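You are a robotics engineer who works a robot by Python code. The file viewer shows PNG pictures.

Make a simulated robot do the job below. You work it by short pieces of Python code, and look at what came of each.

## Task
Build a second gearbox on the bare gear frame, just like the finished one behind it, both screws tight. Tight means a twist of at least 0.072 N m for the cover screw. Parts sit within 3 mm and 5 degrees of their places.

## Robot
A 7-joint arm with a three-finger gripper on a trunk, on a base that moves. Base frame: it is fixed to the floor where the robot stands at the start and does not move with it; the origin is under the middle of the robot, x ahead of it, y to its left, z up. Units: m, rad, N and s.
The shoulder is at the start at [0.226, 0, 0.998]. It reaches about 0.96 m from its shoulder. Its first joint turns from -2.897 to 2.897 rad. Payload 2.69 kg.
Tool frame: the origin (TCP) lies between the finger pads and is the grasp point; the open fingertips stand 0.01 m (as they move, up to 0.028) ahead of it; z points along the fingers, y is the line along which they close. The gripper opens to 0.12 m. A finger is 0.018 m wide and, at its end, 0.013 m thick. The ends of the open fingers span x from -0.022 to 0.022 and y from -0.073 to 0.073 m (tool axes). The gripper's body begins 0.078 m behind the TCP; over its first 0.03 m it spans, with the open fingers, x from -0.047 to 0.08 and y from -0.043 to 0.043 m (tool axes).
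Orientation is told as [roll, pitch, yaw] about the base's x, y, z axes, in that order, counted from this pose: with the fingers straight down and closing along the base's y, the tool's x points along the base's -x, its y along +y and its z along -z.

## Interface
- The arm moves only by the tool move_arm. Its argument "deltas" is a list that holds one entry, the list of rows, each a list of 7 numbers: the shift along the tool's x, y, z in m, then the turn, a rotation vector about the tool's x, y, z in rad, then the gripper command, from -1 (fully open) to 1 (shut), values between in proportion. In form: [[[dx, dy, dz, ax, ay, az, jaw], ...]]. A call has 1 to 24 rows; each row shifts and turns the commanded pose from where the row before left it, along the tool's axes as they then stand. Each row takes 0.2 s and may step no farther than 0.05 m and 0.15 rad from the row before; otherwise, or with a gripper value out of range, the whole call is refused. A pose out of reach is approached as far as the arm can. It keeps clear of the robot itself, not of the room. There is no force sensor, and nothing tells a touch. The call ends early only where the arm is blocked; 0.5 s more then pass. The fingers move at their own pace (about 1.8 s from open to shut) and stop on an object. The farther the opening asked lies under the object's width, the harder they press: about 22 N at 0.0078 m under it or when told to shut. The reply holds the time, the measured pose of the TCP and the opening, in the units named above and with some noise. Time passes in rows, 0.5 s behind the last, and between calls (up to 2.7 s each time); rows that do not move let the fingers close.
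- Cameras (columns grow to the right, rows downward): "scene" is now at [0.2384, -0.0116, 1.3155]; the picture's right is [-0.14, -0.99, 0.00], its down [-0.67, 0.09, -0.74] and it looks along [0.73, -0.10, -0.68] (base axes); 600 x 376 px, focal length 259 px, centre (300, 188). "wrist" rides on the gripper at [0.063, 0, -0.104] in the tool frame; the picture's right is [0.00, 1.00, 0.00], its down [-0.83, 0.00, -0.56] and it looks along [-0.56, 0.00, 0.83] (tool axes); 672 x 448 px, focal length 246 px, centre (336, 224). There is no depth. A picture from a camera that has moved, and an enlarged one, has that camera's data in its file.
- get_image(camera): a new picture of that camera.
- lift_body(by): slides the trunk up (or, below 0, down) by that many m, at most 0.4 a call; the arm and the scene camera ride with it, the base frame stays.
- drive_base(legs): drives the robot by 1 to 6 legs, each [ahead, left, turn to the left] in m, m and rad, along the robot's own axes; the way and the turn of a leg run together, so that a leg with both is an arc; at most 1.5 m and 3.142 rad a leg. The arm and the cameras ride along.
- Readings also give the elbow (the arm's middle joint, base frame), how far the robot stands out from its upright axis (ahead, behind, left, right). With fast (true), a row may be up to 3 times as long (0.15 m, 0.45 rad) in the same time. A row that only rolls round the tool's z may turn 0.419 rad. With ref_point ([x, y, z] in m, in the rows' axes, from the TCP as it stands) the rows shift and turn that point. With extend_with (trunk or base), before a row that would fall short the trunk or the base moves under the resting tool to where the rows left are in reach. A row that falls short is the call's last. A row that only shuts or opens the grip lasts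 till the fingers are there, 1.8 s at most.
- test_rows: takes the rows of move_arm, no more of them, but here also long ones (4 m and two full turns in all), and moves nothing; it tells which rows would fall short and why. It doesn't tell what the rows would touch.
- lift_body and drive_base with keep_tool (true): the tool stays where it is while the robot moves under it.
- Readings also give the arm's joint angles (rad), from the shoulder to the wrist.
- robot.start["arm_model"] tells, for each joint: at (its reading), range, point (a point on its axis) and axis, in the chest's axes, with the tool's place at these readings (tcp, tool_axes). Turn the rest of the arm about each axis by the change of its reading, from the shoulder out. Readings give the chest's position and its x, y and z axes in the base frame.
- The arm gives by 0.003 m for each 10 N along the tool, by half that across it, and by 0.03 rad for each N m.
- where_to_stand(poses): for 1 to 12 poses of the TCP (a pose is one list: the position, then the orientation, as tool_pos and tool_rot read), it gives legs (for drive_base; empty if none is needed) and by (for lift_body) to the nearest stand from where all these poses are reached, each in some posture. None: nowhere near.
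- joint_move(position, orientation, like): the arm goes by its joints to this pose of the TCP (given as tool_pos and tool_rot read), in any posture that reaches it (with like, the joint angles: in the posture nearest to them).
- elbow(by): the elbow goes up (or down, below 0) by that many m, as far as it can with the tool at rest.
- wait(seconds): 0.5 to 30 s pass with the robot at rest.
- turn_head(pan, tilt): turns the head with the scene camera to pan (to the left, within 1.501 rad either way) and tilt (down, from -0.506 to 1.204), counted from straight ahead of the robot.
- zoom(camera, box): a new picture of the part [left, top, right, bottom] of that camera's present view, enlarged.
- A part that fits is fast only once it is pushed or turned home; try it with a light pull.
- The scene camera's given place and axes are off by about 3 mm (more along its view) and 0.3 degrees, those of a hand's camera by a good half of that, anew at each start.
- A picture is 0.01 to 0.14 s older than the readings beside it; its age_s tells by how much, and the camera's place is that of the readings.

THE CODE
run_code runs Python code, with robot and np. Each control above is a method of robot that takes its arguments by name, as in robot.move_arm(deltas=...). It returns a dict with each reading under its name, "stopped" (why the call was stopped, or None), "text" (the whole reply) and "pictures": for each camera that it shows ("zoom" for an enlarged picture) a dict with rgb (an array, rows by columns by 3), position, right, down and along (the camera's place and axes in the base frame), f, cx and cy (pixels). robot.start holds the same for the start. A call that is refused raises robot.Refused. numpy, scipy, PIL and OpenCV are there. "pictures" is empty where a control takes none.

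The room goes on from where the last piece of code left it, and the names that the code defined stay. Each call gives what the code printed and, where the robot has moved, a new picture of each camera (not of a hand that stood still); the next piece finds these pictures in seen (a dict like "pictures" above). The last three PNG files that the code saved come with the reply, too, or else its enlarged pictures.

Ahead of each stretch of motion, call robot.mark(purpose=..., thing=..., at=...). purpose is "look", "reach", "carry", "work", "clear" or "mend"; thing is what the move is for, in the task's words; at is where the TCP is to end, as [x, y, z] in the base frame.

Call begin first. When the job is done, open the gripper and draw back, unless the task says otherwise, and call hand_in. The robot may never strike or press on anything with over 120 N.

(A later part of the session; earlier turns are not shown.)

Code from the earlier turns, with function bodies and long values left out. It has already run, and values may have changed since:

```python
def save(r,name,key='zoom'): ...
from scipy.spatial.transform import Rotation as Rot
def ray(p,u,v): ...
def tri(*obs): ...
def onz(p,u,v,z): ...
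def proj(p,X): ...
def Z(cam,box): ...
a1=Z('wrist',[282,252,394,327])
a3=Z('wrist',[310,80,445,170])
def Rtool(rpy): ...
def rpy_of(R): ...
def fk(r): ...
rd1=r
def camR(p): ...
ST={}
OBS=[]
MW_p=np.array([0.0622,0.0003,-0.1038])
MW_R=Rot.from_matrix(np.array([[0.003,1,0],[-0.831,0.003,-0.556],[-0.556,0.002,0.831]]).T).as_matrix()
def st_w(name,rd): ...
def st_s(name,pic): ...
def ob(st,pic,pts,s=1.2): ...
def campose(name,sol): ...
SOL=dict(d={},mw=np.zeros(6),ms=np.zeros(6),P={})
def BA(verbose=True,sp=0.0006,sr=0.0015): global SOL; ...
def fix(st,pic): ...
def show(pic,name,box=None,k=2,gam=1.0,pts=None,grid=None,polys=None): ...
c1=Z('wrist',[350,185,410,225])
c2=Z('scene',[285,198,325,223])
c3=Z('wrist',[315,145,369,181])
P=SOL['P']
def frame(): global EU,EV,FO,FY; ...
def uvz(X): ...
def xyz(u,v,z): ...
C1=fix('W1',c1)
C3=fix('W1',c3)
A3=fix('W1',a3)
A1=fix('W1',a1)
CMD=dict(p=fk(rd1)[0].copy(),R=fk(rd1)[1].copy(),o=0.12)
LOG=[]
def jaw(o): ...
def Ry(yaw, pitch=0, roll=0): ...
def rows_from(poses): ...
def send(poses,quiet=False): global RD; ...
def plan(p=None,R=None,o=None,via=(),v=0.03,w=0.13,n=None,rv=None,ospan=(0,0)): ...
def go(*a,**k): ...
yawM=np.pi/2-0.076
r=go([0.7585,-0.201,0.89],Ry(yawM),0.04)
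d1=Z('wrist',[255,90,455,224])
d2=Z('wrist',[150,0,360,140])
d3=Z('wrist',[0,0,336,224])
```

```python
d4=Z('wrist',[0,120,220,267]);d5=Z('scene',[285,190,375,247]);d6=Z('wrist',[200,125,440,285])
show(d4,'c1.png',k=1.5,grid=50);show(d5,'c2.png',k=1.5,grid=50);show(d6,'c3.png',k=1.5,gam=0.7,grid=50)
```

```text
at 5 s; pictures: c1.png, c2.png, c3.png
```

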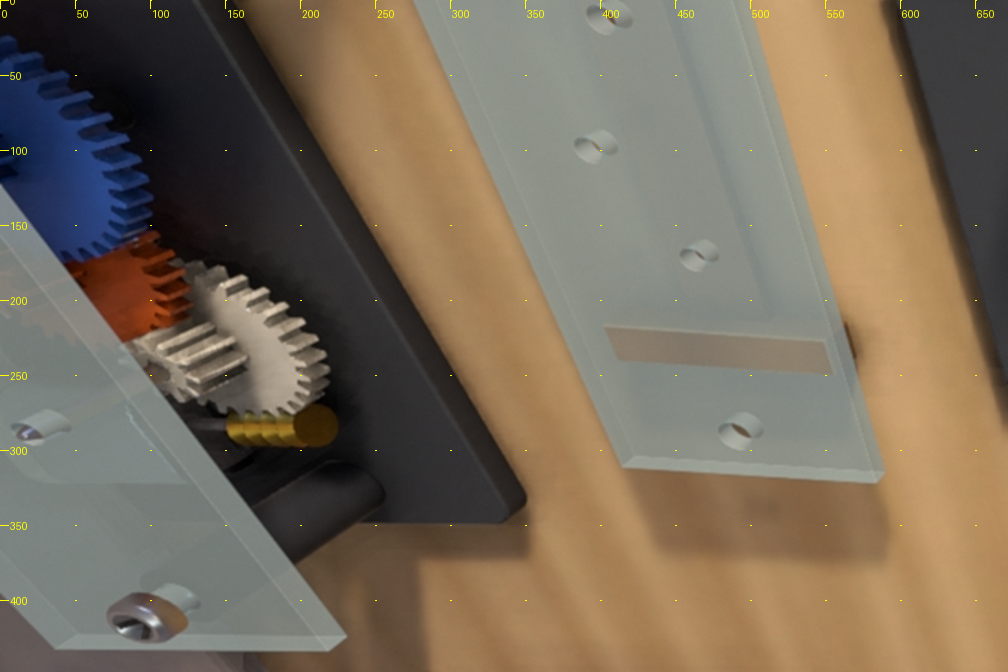

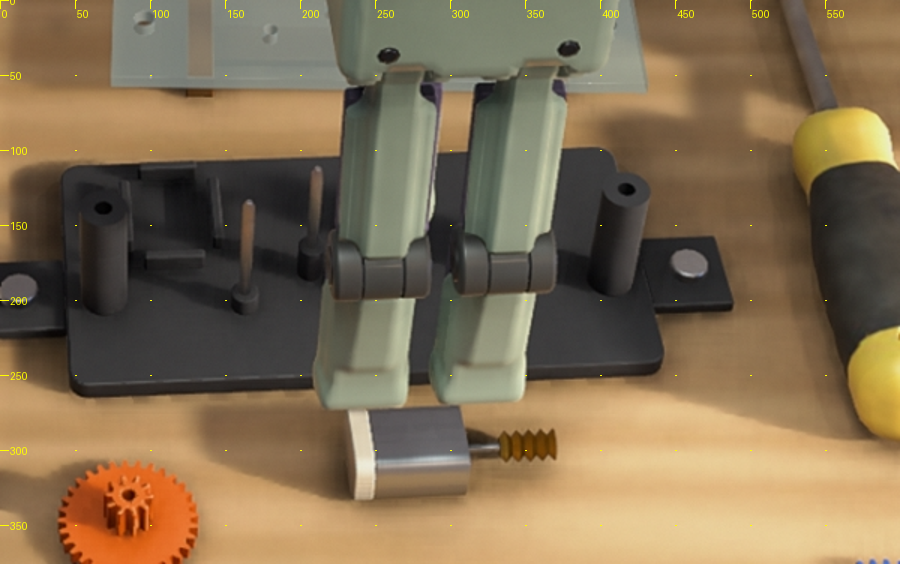

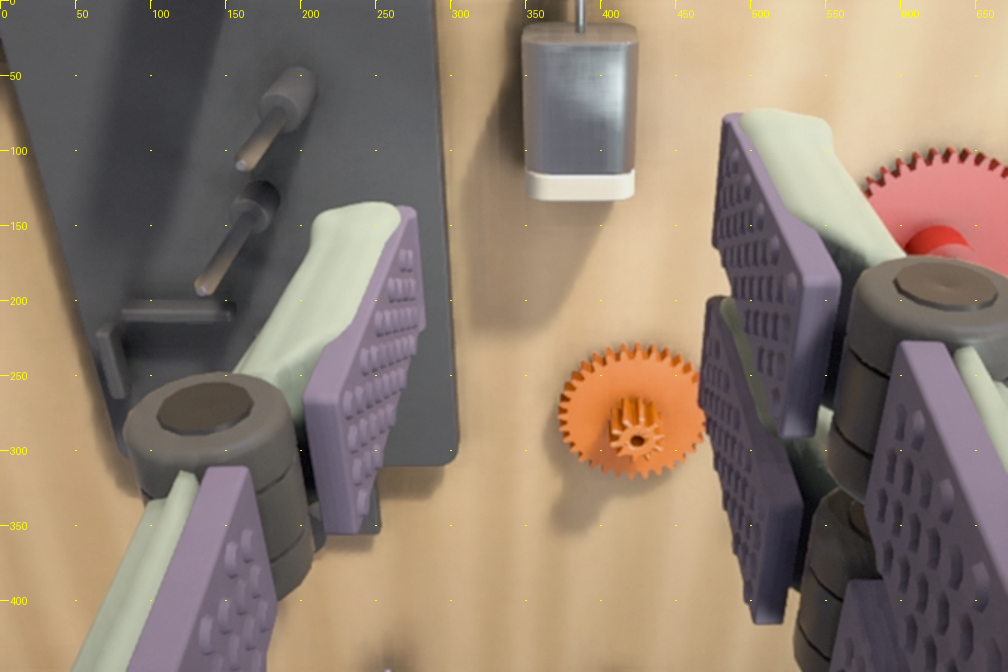

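```python
ob('W2',d1,dict(wtip=(280,27),mshaft=(279.5,142)))
ob('W1',c3,dict(mshaft=(287,193)),s=2)
ob('W2',d2,dict(postR=(272,167),pin4=(277,393),boltR=(286,23),wtip=(602,314)))
ob('W2',d3,dict(pin4=(473,245),pin3=(516,328),pin2=(496,387)))
ob('W2',d6,dict(pin3=(160.5,110),pin2=(135,193),orange=(425,293.5),fwR=(0,0)));OBS.pop()
ob('W2',d6,dict(rwF=(150,209),rwB=(82,209)),s=2.5)
ob('W2',d4,dict(mscrewL=(90,417)),s=2)
ob('S1',d5,dict(postL=(68.5,138),postR=(417.5,126),pin1=(166,135),pin2=(211.5,112),orange=(86.5,329.5),wtip=(371,296.5)))
BA()
frame();P=SOL['P'];print(FO,FY)
for k in 'postL postR pin1 pin2 pin3 pin4 fwL fwR bwL bwR rwF rwB'.split(): print(k,uvz(P[k]))
def toolpic(pic):
    R=MW_R@Rot.from_rotvec(SOL['mw'][3:]).as_matrix();q=dict(pic);q.update(position=MW_p+SOL['mw'][:3],right=R[:,0],down=R[:,1],along=R[:,2]);return q
def onax(p,u,v,ax,val):
    o,d=ray(p,u,v);return o+d*(val-o[ax])/d[ax]
T=toolpic(d6)
for (u,v),x,y in [((277,139),.009,-.0197),((283,218),-.009,-.0197),((481,77),.022,.0197),((475,162),.004,.0197),((471,200),-.004,.0197),((466,270),-.022,.0197),((236,355),-.009,-.0197),((222,266),.009,-.0197)]:
    print(onax(T,u,v,0,x),onax(T,u,v,1,y))
```

```text
rms 0.5070712644670533 mw [ 0.0014 -0.0005  0.0003 -0.0013  0.0018  0.0002] ms [ 0.0025  0.0001 -0.0022 -0.0021  0.0048 -0.0018]
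  bad S1 mcFL [0.4677 4.0963]
blue [ 0.6946 -0.3089  0.811 ] [2.4 1.8 3.6]
boltL [ 0.8222 -0.1173  0.8052] [1.1 0.7 2. ]
boltR [ 0.808  -0.2937  0.8038] [0.9 0.8 2.1]
bwL [ 0.8559 -0.1543  0.8103] [1.3 0.8 2.2]
bwR [ 0.8561 -0.1693  0.8087] [1.3 0.8 2.3]
fwL [ 0.8246 -0.1512  0.8104] [1.1 0.7 2.1]
fwR [ 0.8246 -0.1667  0.8086] [1.1 0.7 2.2]
mcBL [ 1.0237 -0.1476  0.8442] [3.2 1.  2.9]
mcBR [ 1.0171 -0.2978  0.8392] [6.4 1.9 5.3]
mcFL [ 0.9776 -0.1431  0.8406] [2.7 1.  2.8]
mcFR [ 0.959  -0.292   0.8455] [5.2 1.7 4.9]
mscrewL [ 0.9999 -0.1546  0.8472] [1.7 0.9 2. ]
mscrewR [ 0.9888 -0.2862  0.847 ] [5.3 1.6 4.6]
mshaft [ 0.7555 -0.2201  0.8065] [0.7 0.7 2. ]
orange [ 0.749  -0.1365  0.8125] [0.7 0.7 1.8]
pin1 [ 0.8093 -0.1748  0.8441] [0.9 0.7 1.8]
pin2 [ 0.8184 -0.1938  0.8437] [0.8 0.7 1.8]
pin3 [ 0.8069 -0.2137  0.8439] [0.8 0.7 1.8]
pin4 [ 0.8159 -0.2373  0.8356] [0.8 0.7 1.8]
postL [ 0.8162 -0.1392  0.8396] [0.9 0.7 1.9]
postR [ 0.8057 -0.2713  0.8382] [0.8 0.8 1.9]
pulley [0.8642 0.0189 0.8104] [2.5 1.2 2.7]
redtop [ 0.6885 -0.1711  0.8281] [0.7 0.7 1.8]
rwB [ 0.8501 -0.173   0.8089] [1.1 0.7 2.1]
rwF [ 0.8302 -0.1712  0.8085] [1.  0.7 2.1]
screwA [0.8975 0.0826 0.8202] [2.6 1.4 2.6]
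screwB [0.8953 0.1143 0.8211] [2.5 1.5 2.6]
white [ 0.6757 -0.1166  0.8125] [0.7 0.7 1.8]
wtip [ 0.7538 -0.2427  0.8062] [0.7 0.7 1.8]
[ 0.811  -0.2053  0.    ] -0.07937598034340831
postL [ 0.0663 -0.      0.8396]
postR [-0.0663  0.      0.8382]
pin1 [ 0.0303 -0.0041  0.8441]
pin2 [0.012  0.0065 0.8437]
pin3 [-0.0088 -0.0034  0.8439]
pin4 [-0.0315  0.0075  0.8356]
fwL [0.0549 0.0093 0.8104]
fwR [0.0396 0.0106 0.8086]
bwL [0.0544 0.0408 0.8103]
bwR [0.0394 0.0421 0.8087]
rwF [0.0355 0.0165 0.8085]
rwB [0.0353 0.0364 0.8089]
[ 0.009  -0.0207  0.028 ] [ 0.0117 -0.0197  0.0215]
[-0.009  -0.0208  0.0277] [-0.0051 -0.0197  0.0206]
[0.022  0.0194 0.0274] [0.0213 0.0197 0.0295]
[0.004  0.0198 0.0282] [0.0043 0.0197 0.0277]
[-0.004   0.0194  0.0267] [-0.005   0.0197  0.0287]
[-0.022   0.0197  0.0271] [-0.022   0.0197  0.0271]
[-0.009  -0.0231 -0.0179] [ 0.0018 -0.0197 -0.0306]
[ 0.009  -0.0229 -0.0193] [ 0.0167 -0.0197 -0.0311]
at 5 s; pictures: none, as the robot has not moved
```

```python
def corr(): # present following error, to aim off by
    p,R=fk(RD);return p-CMD['p'],Rot.from_matrix(R@CMD['R'].T).as_rotvec()
def aim(p,R,k=1.0):
    e,w=corr();return np.array(p)-k*e,Rot.from_rotvec(-k*w).as_matrix()@R
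tp=[0.7569,-0.2018,0.8325]
robot.mark(purpose='reach',thing='motor',at=tp)
r=go(*aim(tp,Ry(yawM)),0.034,v=0.02)
st_w('W3',r)
e1=Z('wrist',[250,130,430,250]);e2=Z('scene',[300,215,360,253])
show(e1,'c1.png',k=1.5,grid=50);show(e2,'c2.png',k=1.5,grid=50)
```

```text
t 6.4 fk [ 0.7566 -0.2005  0.8333] [-0.0033 -0.0015  1.49  ] err mm [0.  0.8 0.3] mrad [ 1.8  0.4 -1.8] open 0.0331 q [-0.775, 1.833, 1.511, 2.14, 1.321, 1.48, 0.29] stop None
at 6 s; pictures: scene, wrist, c1.png, c2.png
```

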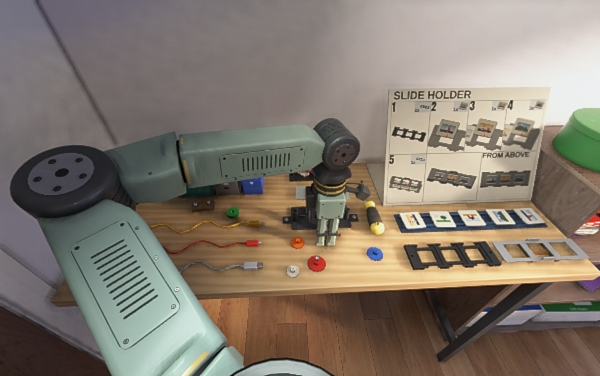

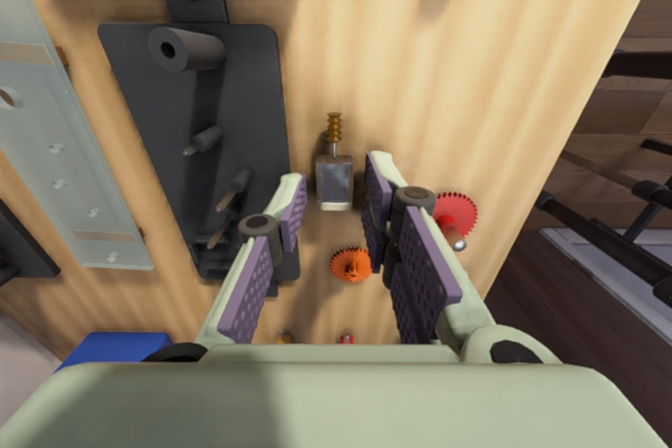

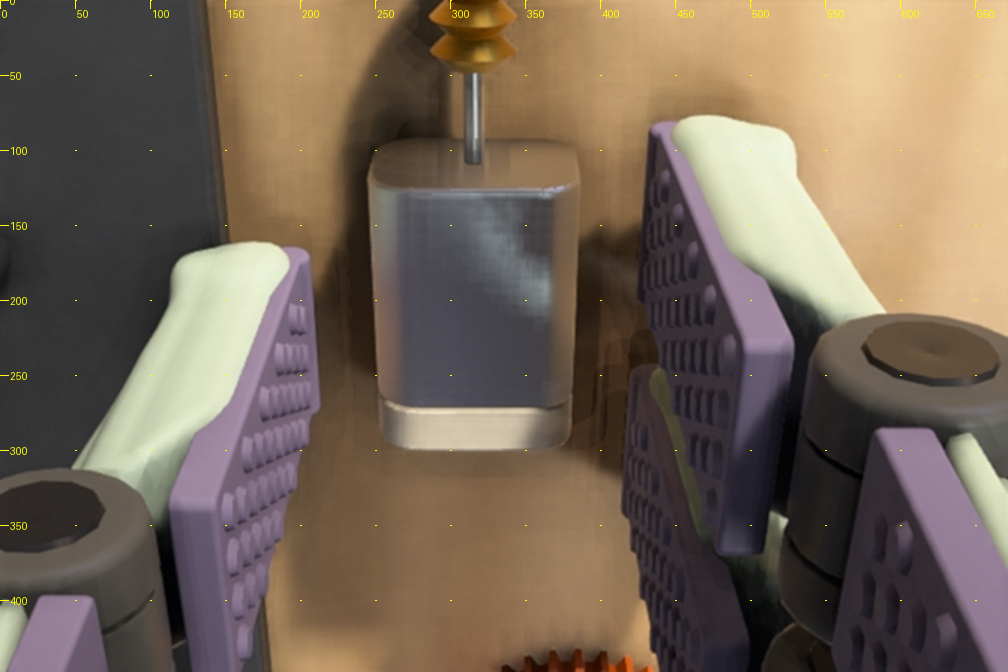

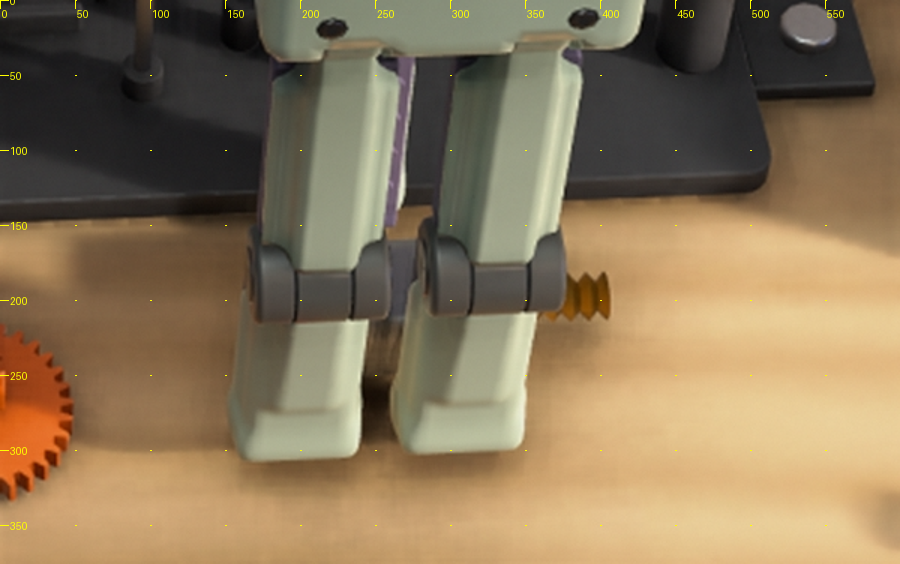

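```python
e3=Z('wrist',[130,10,370,170]);e4=Z('wrist',[160,120,400,280])
show(e3,'c1.png',k=1.5,grid=50,gam=0.7);show(e4,'c2.png',k=1.5,grid=50,gam=0.7)
ob('W3',e1,dict(mshaft=(315.5,107.5)))
BA(verbose=False);P=SOL['P']
def toolpose(st):
    s=ST[st];d=SOL['d'].get(st,np.zeros(6));return s['p']+d[:3],Rot.from_rotvec(d[3:]).as_matrix()@s['R']
p,R=toolpose('W3');print(p,P['mshaft'],R.T@(P['mshaft']-p))
```

```text
rms 0.5050439340093585 mw [ 0.0015 -0.0002  0.0003 -0.0016  0.0019  0.0002] ms [ 0.0023  0.0002 -0.0022 -0.002   0.0047 -0.0018]
  bad S1 mcFL [0.4666 4.0952]
[ 0.7565 -0.2009  0.8332] [ 0.7554 -0.2198  0.807 ] [ 0.019  -0.0003  0.0262]
at 6 s; pictures: c1.png, c2.png
```

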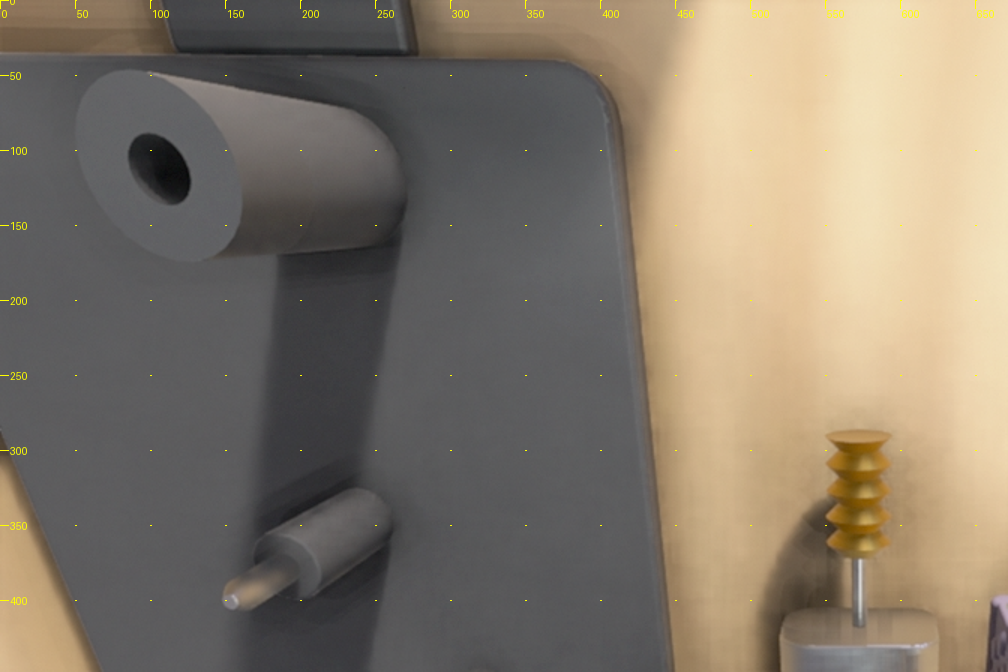

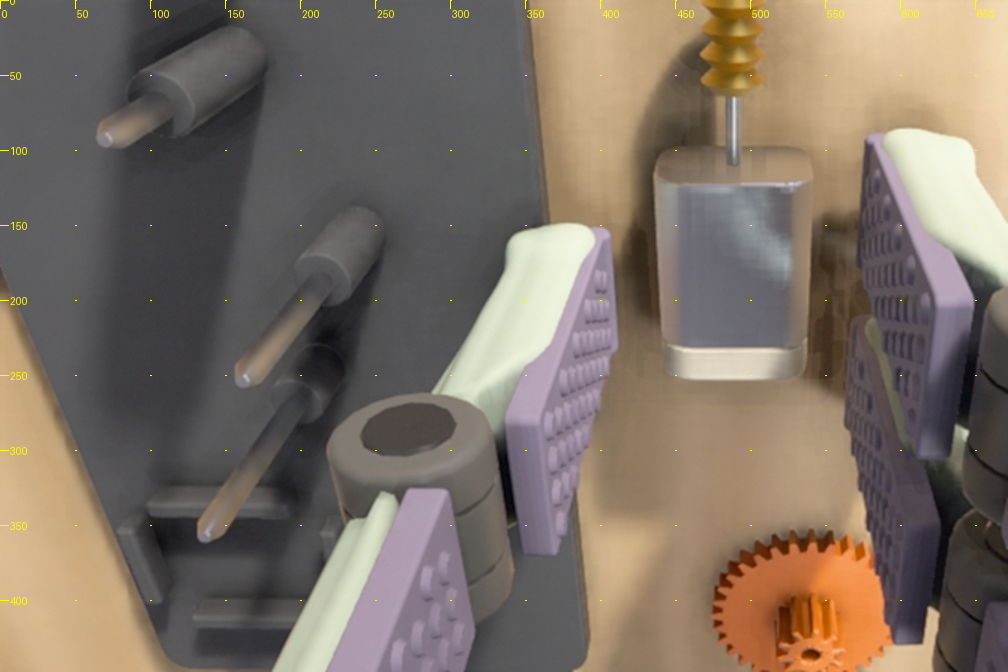

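```python
ob('W3',e3,dict(postR=(106.5,112.5),pin4=(154.5,401),wtip=(572,290.5),mshaft=(573,417)))
ob('W3',e4,dict(pin4=(70.5,92.5),pin3=(164,253),pin2=(137,357),orange=(541,436)))
ob('W3',e4,dict(rwF=(190,339),rwB=(99,339)),s=3)
BA(verbose=False);frame();P=SOL['P']
def grip(o,extra=1):
    return send([(CMD['p'],CMD['R'],o)]*extra)
r=grip(0.008)
assert 0.014<r['opening']<0.023
tp=xyz(0.0472,0.0312,0.872)
robot.mark(purpose='carry',thing='motor',at=list(map(float,tp)))
up=plan(CMD['p']+[0,0,0.02],n=2)
send(up,quiet=True)
r=go(tp,Ry(FY),via=[CMD['p']+[0,0,0.04],tp+[0,0,0.025]])
st_w('W4',r)
f1=Z('wrist',[230,90,440,230]);f2=Z('scene',[280,185,350,229])
show(f1,'c1.png',k=1.5,grid=50,gam=0.7);show(f2,'c2.png',k=1.5,grid=50,gam=0.7)
```

```text
rms 0.5003518773568196 mw [ 0.0016 -0.0003  0.0003 -0.0019  0.0021  0.0004] ms [ 0.0024  0.0003 -0.0023 -0.0017  0.0046 -0.0017]
  bad S1 mcFL [0.4654 4.0828]
t 7.1 fk [ 0.7568 -0.2005  0.8333] [-0.0031 -0.0015  1.49  ] err mm [0.2 0.8 0.2] mrad [ 1.8  0.6 -1.8] open 0.0201 q [-0.775, 1.833, 1.511, 2.14, 1.321, 1.48, 0.29] stop None
t 11.6 fk [ 0.8461 -0.1593  0.8726] [ 0.0031 -0.0044 -0.0777] err mm [0.4 1.1 0.6] mrad [ 2.7 -4.6  1.9] open 0.0201 q [-0.754, 1.698, 1.381, 1.848, 1.4, 1.717, 2.101] stop None
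at 12 s; pictures: scene, wrist, c1.png, c2.png
```

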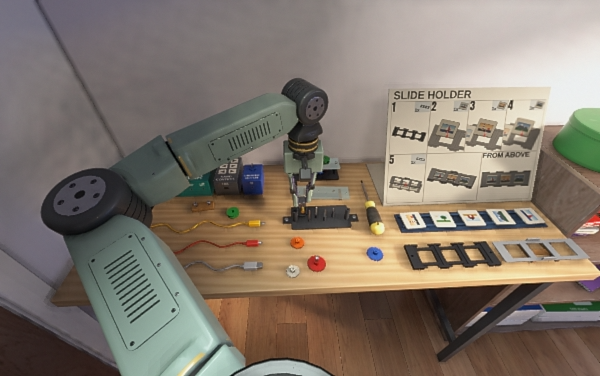

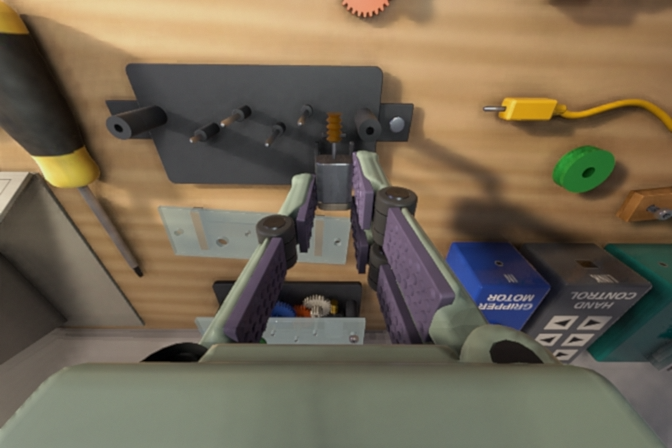

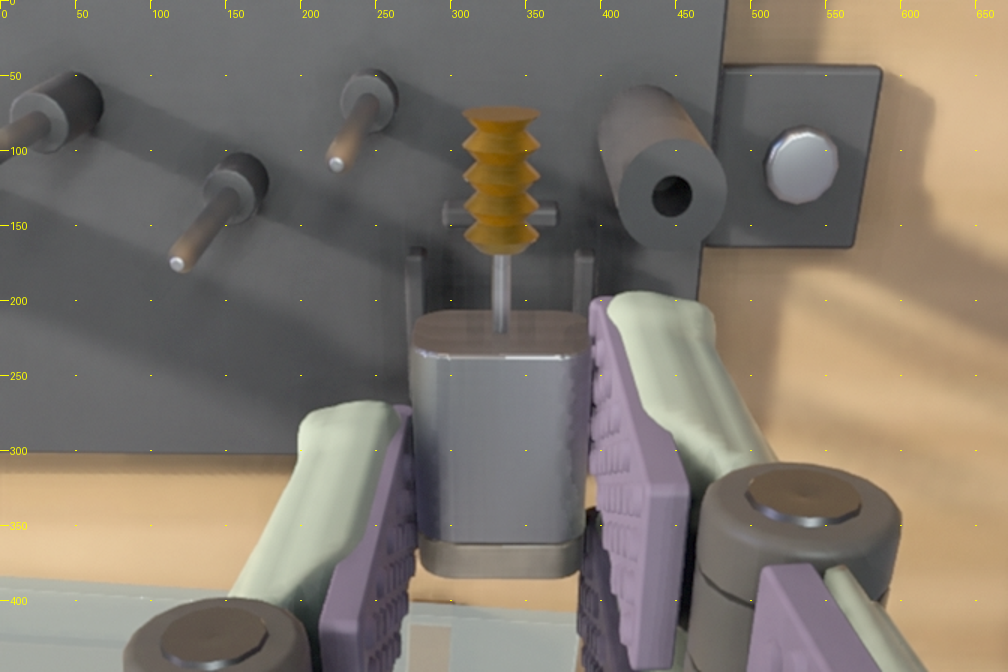

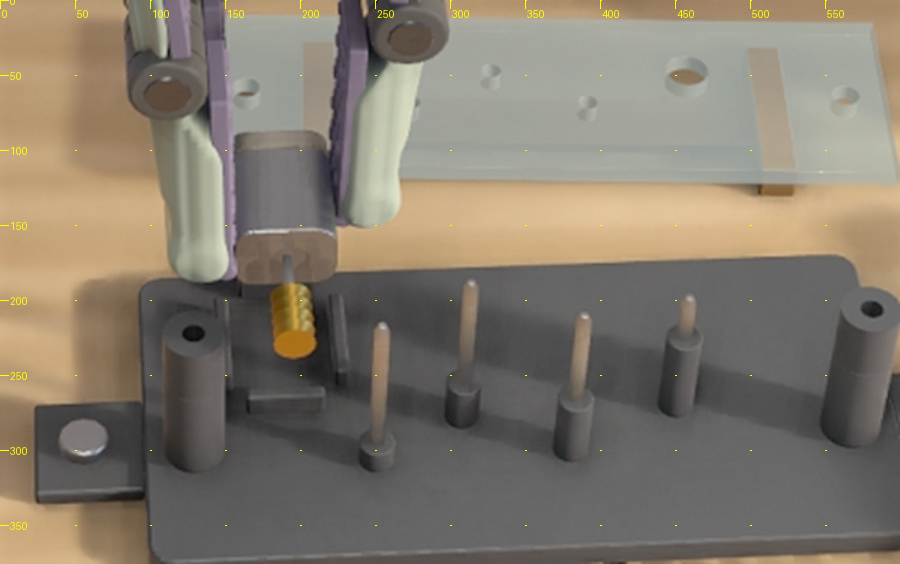

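```python
f3=Z('wrist',[90,60,330,220]);f4=Z('wrist',[540,130,672,230]);f5=Z('wrist',[150,190,390,350])
show(f3,'c1.png',k=1.5,grid=50,gam=0.7);show(f4,'c2.png',k=1.5,grid=50);show(f5,'c3.png',k=1.5,grid=50)
```

```text
at 12 s; pictures: c1.png, c2.png, c3.png
```

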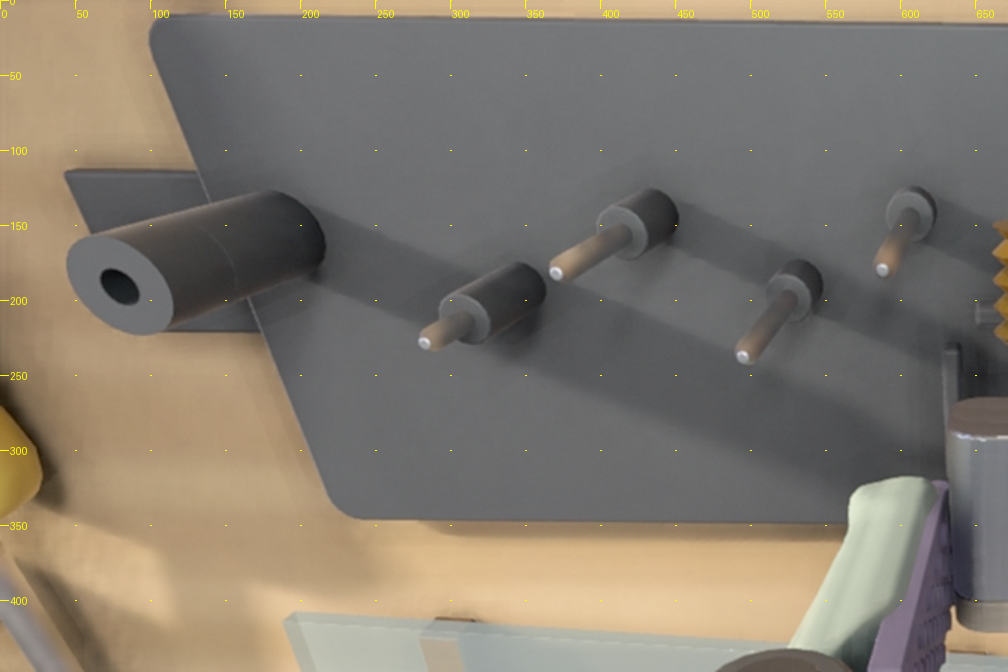

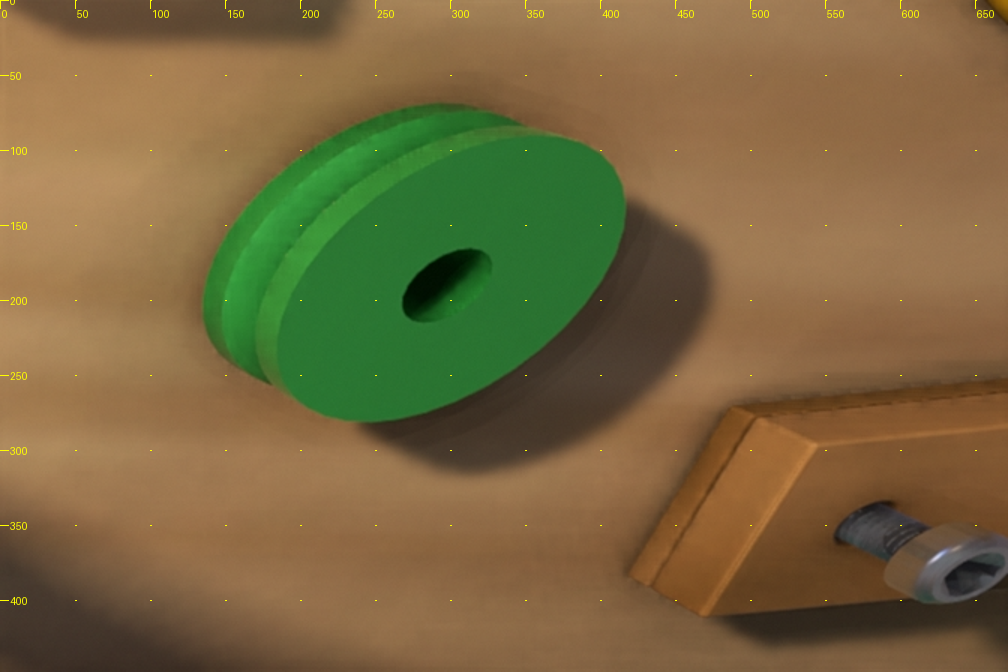

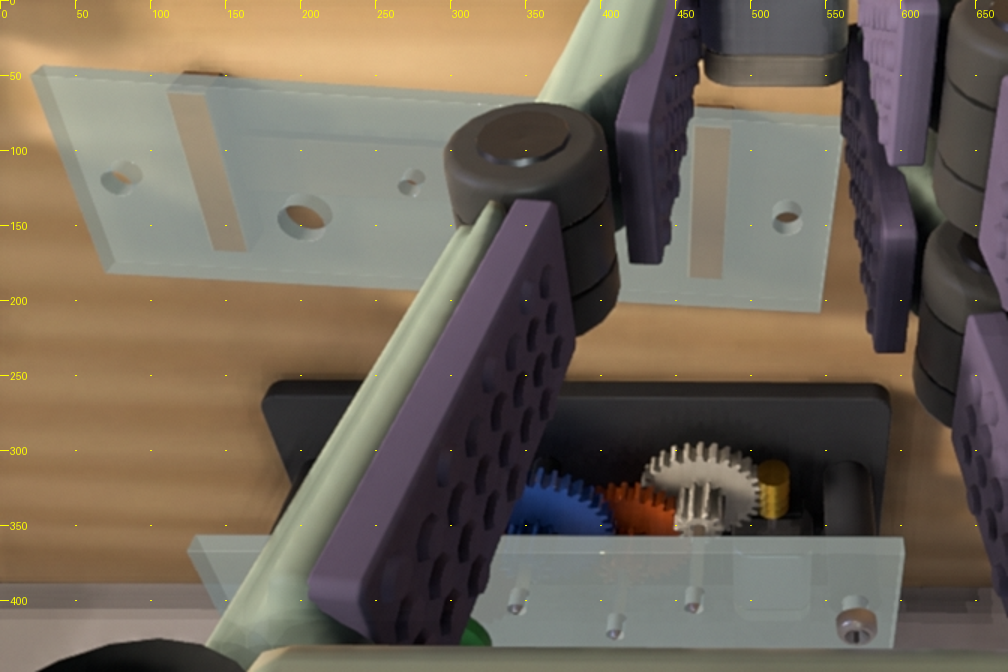

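```python
f6=Z('scene',[305,150,365,188]);f7=Z('scene',[185,192,245,230]);f8=Z('scene',[345,172,405,245])
show(f6,'c1.png',k=1.5,grid=50,gam=0.8);show(f7,'c2.png',k=1.5,grid=50);show(f8,'c3.png',k=1.5,grid=50)
```

```text
at 12 s; pictures: c1.png, c2.png, c3.png
```

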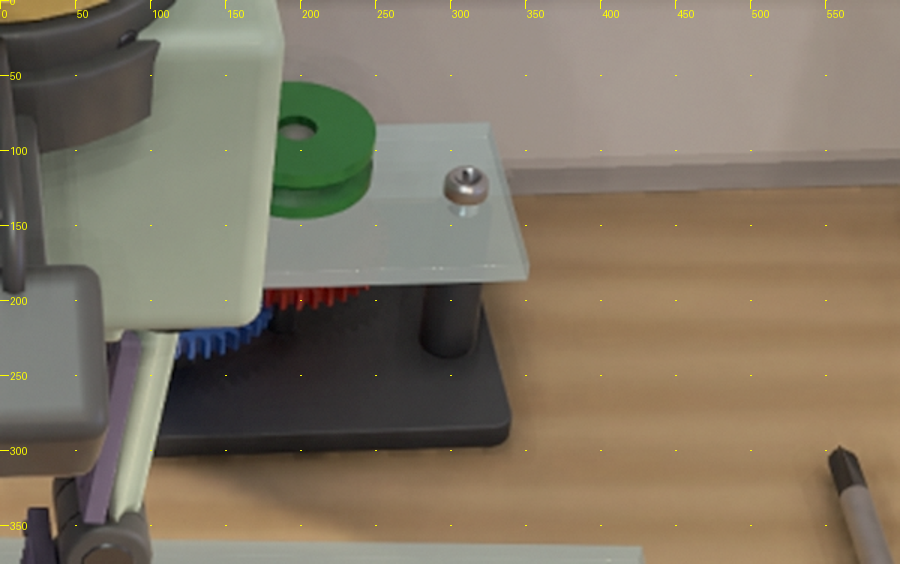

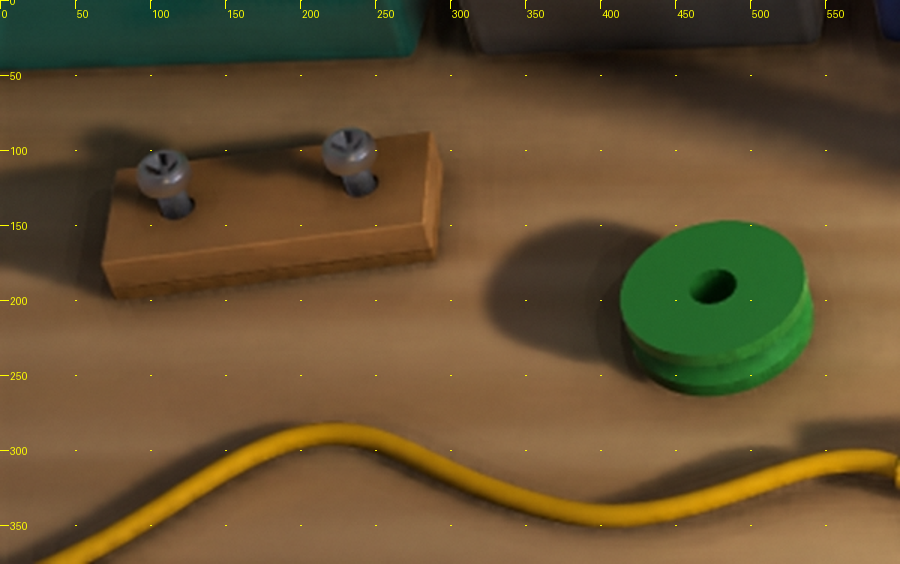

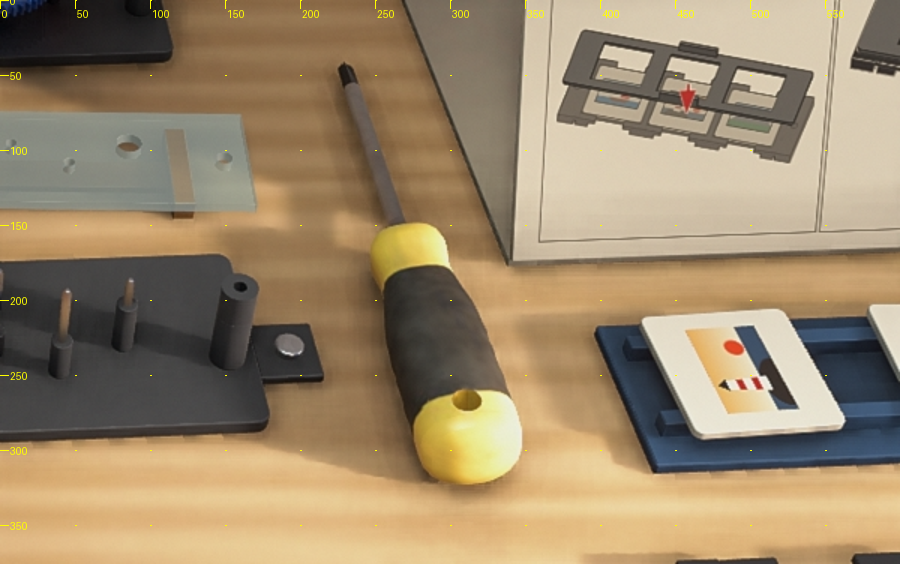

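```python
ob('W4',f1,dict(pin1=(224,109),pin2=(118,176),postL=(448,130.5),boltL=(534.5,111),fwL=(371,145),fwR=(296,144),rwF=(277,170),lwF=(390,171)))
ob('W4',f3,dict(pin1=(588,180),pin2=(495,237.5),pin3=(370.5,181.5),pin4=(283,228.5),postR=(79.5,191),col1=(607,143),col2=(526.5,198),col3=(414,154),col4=(310,211.5)))
ob('W4',f4,dict(pulley=(298,190),screwA=(648,384)),s=2)
ob('W4',f5,dict(chR=(78,121),chB=(202,147),chL=(524.5,148),ch3=(273,124),mscrewL=(570,421),mcFL=(603,367)))
ob('S1',f2,dict(pin1=(255,217),pin2=(314,188),pin3=(389.5,210),pin4=(460,198),postL=(129,222),postR=(581,206.5),boltL=(55.5,292),fwL=(166,262),fwR=(216,261),rwF=(228,247),rwB=(224,199),col1=(251.5,295),col2=(308.5,257),col3=(384,265),col4=(455.5,225),chL=(164,59),chB=(458,48),chR=(564,65),ch3=(392,70)))
ob('S1',f6,dict(mscrewR=(311,117),mpul=(198,86)),s=2)
ob('S1',f7,dict(screwA=(232,94),screwB=(109,109),pulley=(475,190.5)),s=2)
ob('W1',c1,dict(lwF=(388,265),col1=(203,131),col2=(60,207)),s=2)
ob('W3',e4,dict(col4=(110,67),col3=(216,184.5),col2=(201,263)),s=2)
OBS[:]=[o for o in OBS if not(o[0]=='S1' and o[1]=='mcFL')]
BA(verbose=False);frame();P=SOL['P'];print(FO,FY)
for k in 'postL postR pin1 pin2 pin3 pin4 col1 col2 col3 col4 fwL fwR bwL bwR rwF rwB lwF chL chR chB ch3 mscrewL mscrewR mpul pulley screwA screwB'.split(): print(k,uvz(P[k]))
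p,R=toolpose('W4');print('tcp',uvz(p),rpy_of(R))
T=toolpic(f1)
ms=onax(T,334,221,2,0.0262);wt=onax(T,334.5,75,2,0.0262);print(ms,wt,uvz(p+R@ms),uvz(p+R@wt))
print(tri((fix('W4',f1),334,221),(fix('S1',f2),191.5,170)))
print([onax(T,u,v,2,0.0187) for u,v in [(334,237),(334,385)]])
```

```text
rms 0.4964568511315503 mw [ 0.0013 -0.0003  0.0002 -0.0027  0.0022  0.0001] ms [ 0.0023  0.     -0.0015 -0.0014  0.0046 -0.0026]
[ 0.8107 -0.2047  0.    ] -0.08200687030436608
postL [ 0.066  -0.      0.8406]
postR [-0.066  -0.      0.8397]
pin1 [ 0.0301 -0.004   0.8451]
pin2 [0.0119 0.0065 0.845 ]
pin3 [-0.0088 -0.0034  0.845 ]
pin4 [-0.0315  0.0073  0.8373]
col1 [ 0.0301 -0.0042  0.8112]
col2 [0.012  0.0066 0.8148]
col3 [-0.009  -0.0035  0.8209]
col4 [-0.0317  0.0071  0.8253]
fwL [0.0548 0.0099 0.811 ]
fwR [0.0395 0.0102 0.8102]
bwL [0.0544 0.0406 0.8114]
bwR [0.0394 0.042  0.8098]
rwF [0.0354 0.0157 0.8104]
rwB [0.0352 0.0363 0.8101]
lwF [0.0592 0.016  0.8079]
chL [0.0501 0.0995 0.8104]
chR [-0.082   0.09    0.8098]
chB [-0.0482  0.1002  0.8096]
ch3 [-0.0249  0.0913  0.8094]
mscrewL [0.0659 0.1839 0.8481]
mscrewR [-0.0658  0.1837  0.8481]
mpul [-0.0314  0.1903  0.8569]
pulley [0.2272 0.0343 0.8117]
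screwA [0.2938 0.0633 0.8218]
screwB [0.3254 0.0589 0.822 ]
tcp [0.0478 0.0319 0.872 ] [ 0.0028 -0.0041 -0.078 ]
[ 0.0184 -0.0005  0.0262] [ 0.0411 -0.0004  0.0262] [0.0473 0.0136 0.8457] [ 0.0473 -0.0092  0.8456]
(array([ 0.8273, -0.1586,  0.8481]), array([0.0001, 0.0001]))
[array([ 0.0183, -0.0005,  0.0187]), array([-0.0093, -0.0004,  0.0187])]
at 12 s; pictures: none, as the robot has not moved
```

```python
def rel(du=0,dv=0,dz=0): return CMD['p']+EU*du+EV*dv+np.array([0,0,dz])
robot.mark(purpose='carry',thing='motor',at=list(map(float,xyz(0.0477,0.0305,0.838))))
r=go(rel(-0.0001,-0.0014,-0.026),Rot.from_rotvec([-0.0025,0.004,-0.003]).as_matrix()@CMD['R'],v=0.012)
st_w('W5',r)
g1=Z('wrist',[230,90,440,230]);g2=Z('scene',[280,190,340,228])
show(g1,'c1.png',k=1.5,grid=50,gam=0.6);show(g2,'c2.png',k=1.5,grid=50,gam=0.6)
p,R=fk(r);print(uvz(p+R@ms))
```

```text
t 12.6 fk [ 0.8434 -0.1594  0.8467] [-0.0041  0.0032 -0.0777] err mm [-0.9  1.   0.7] mrad [-1.3 -0.4  4.9] open 0.0201 q [-0.763, 1.662, 1.419, 1.871, 1.433, 1.686, 2.096] stop None
[0.0472 0.0104 0.8206]
at 13 s; pictures: scene, wrist, c1.png, c2.png
```

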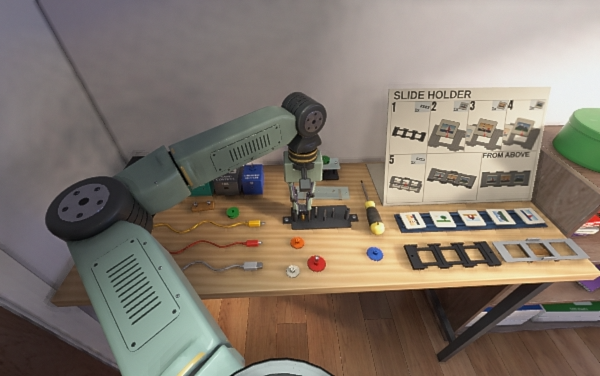

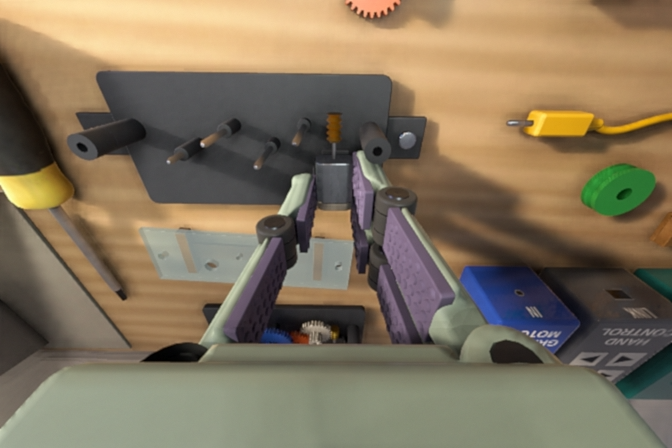

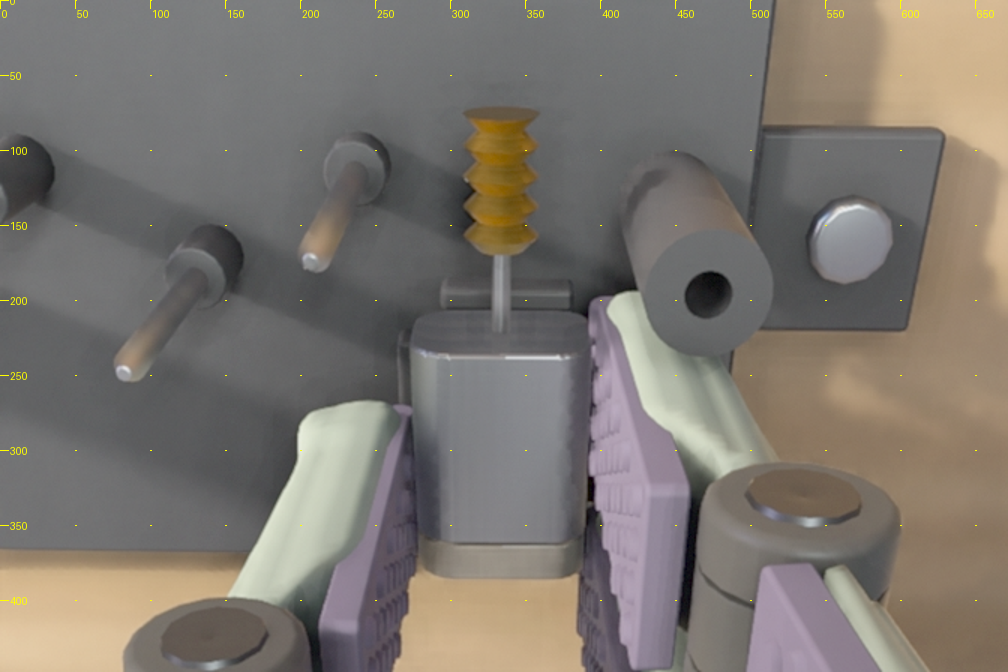

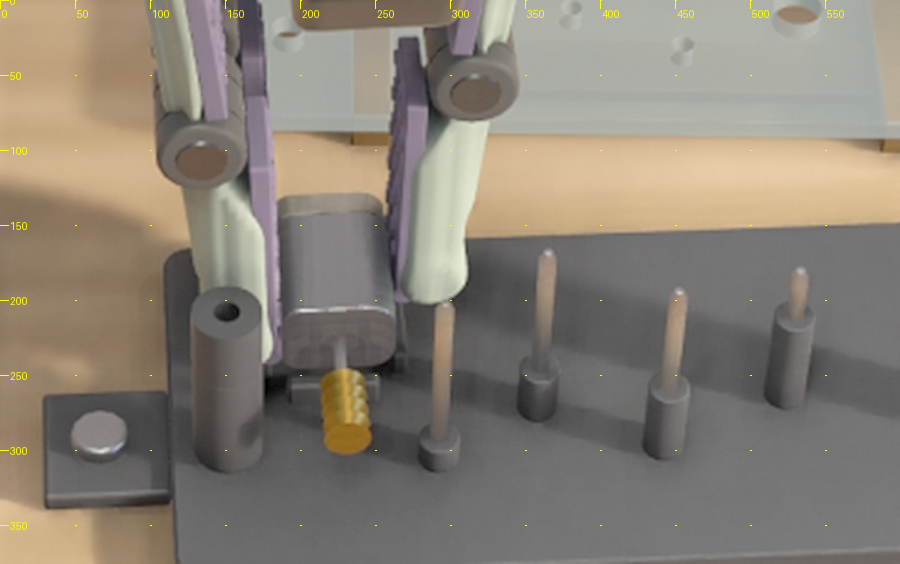

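```python
ob('W5',g1,dict(pin1=(206.5,175),pin2=(82.5,248.5),postL=(472.5,196),boltL=(567,160.5),fwL=(380,199),fwR=(295,198),col1=(235,115),col2=(130,182)))
BA(verbose=False);frame();P=SOL['P'];print(SOL['d']['W4'],SOL['d']['W5'])
p,R=toolpose('W5');print('tcp',uvz(p),rpy_of(R),'motor face',uvz(p+R@ms))
for k in 'fwL fwR bwL bwR rwF rwB'.split(): print(k,uvz(P[k]))
x,e=tri((fix('W5',g1),334,221),(fix('S1',g2),226.5,227));print(uvz(x),e)
for c,rd in LOG:
    p,R=fk(rd);print(((p-c['p'])*1000).round(1),(Rot.from_matrix(R@c['R'].T).as_rotvec()*1000).round(1),((np.array(rd['tool_pos'])-p)*1000).round(1))
```

```text
rms 0.49998773490814863 mw [ 0.0012 -0.0004  0.0002 -0.0028  0.0025  0.    ] ms [ 0.0023 -0.0001 -0.0014 -0.0015  0.0044 -0.0026]
[ 0.0002 -0.0001 -0.0005 -0.0002  0.0006 -0.0004] [ 0.0002 -0.0003 -0.0003 -0.     -0.0005  0.0001]
tcp [0.0474 0.0291 0.8464] [-0.004   0.0028 -0.0777] motor face [0.0467 0.0107 0.8203]
fwL [0.0548 0.0099 0.8111]
fwR [0.0395 0.0102 0.8105]
bwL [0.0543 0.0406 0.8116]
bwR [0.0394 0.042  0.81  ]
rwF [0.0354 0.0156 0.8106]
rwB [0.0352 0.0362 0.8103]
[0.0465 0.0106 0.8207] [0.0002 0.0002]
[ 0.3 -0.5 -0.6] [0.6 3.9 3. ] [ 0.9  0.9 -0.7]
[0.  0.8 0.3] [ 1.8  0.4 -1.8] [ 0.9  0.2 -0.3]
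[0.2 0.8 0.2] [ 1.8  0.6 -1.8] [ 0.9  0.2 -0.5]
[ 0.4  0.4 -0.3] [ 2.5 -0.1 -3.2] [ 2.2 -0.5 -0.7]
[0.4 1.1 0.6] [ 2.7 -4.6  1.9] [ 0.8  0.7 -1.2]
[-0.9  1.   0.7] [-1.3 -0.4  4.9] [ 1.3  0.2 -0.9]
at 13 s; pictures: none, as the robot has not moved
```

```python
def where(pt,st=None):
    p,R=fk(RD);d=SOL['d'].get(st,np.zeros(6)) if st else np.zeros(6)
    return uvz(p+d[:3]+Rot.from_rotvec(d[3:]).as_matrix()@R@np.array(pt))
r=go(rel(0.0005,0.0015,-0.002),n=1)
print(where(ms,'W5'))
```

```text
t 13.3 fk [ 0.8454 -0.1588  0.8445] [-0.0037  0.0049 -0.079 ] err mm [-0.4  1.2  0.5] mrad [-0.8  1.2  3.6] open 0.0201 q [-0.761, 1.66, 1.424, 1.864, 1.436, 1.684, 2.103] stop None
[0.0475 0.0126 0.8181]
at 13 s; pictures: scene, wrist
```

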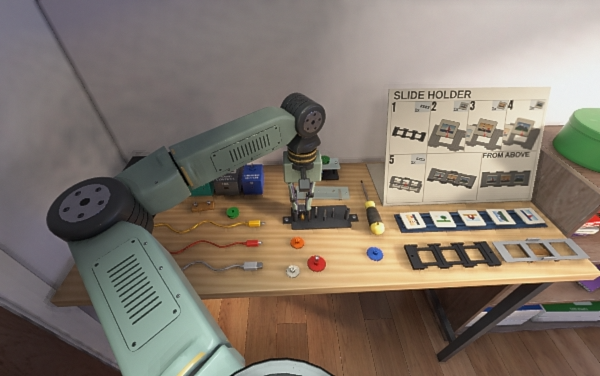

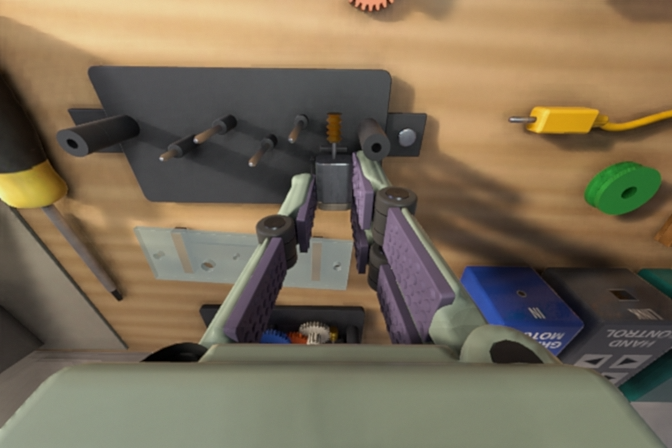

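```python
robot.mark(purpose='work',thing='motor',at=list(map(float,xyz(0.0477,0.0306,0.838))))
r=go(rel(-0.0002,-0.0003,-0.009),n=4)
print(where(ms,'W5'))
g1=Z('wrist',[230,90,440,230]);g2=Z('scene',[280,190,340,228])
show(g1,'c1.png',k=1.5,grid=50,gam=0.6);show(g2,'c2.png',k=1.5,grid=50,gam=0.6)
```

```text
t 14.3 fk [ 0.8451 -0.1601  0.8398] [-0.004   0.0041 -0.0793] err mm [-0.4  0.1  4.8] mrad [-1.1  0.5  3.3] open 0.0201 q [-0.759, 1.653, 1.433, 1.866, 1.445, 1.677, 2.101] stop None
[0.0462 0.0124 0.8133]
at 14 s; pictures: scene, wrist, c1.png, c2.png
```

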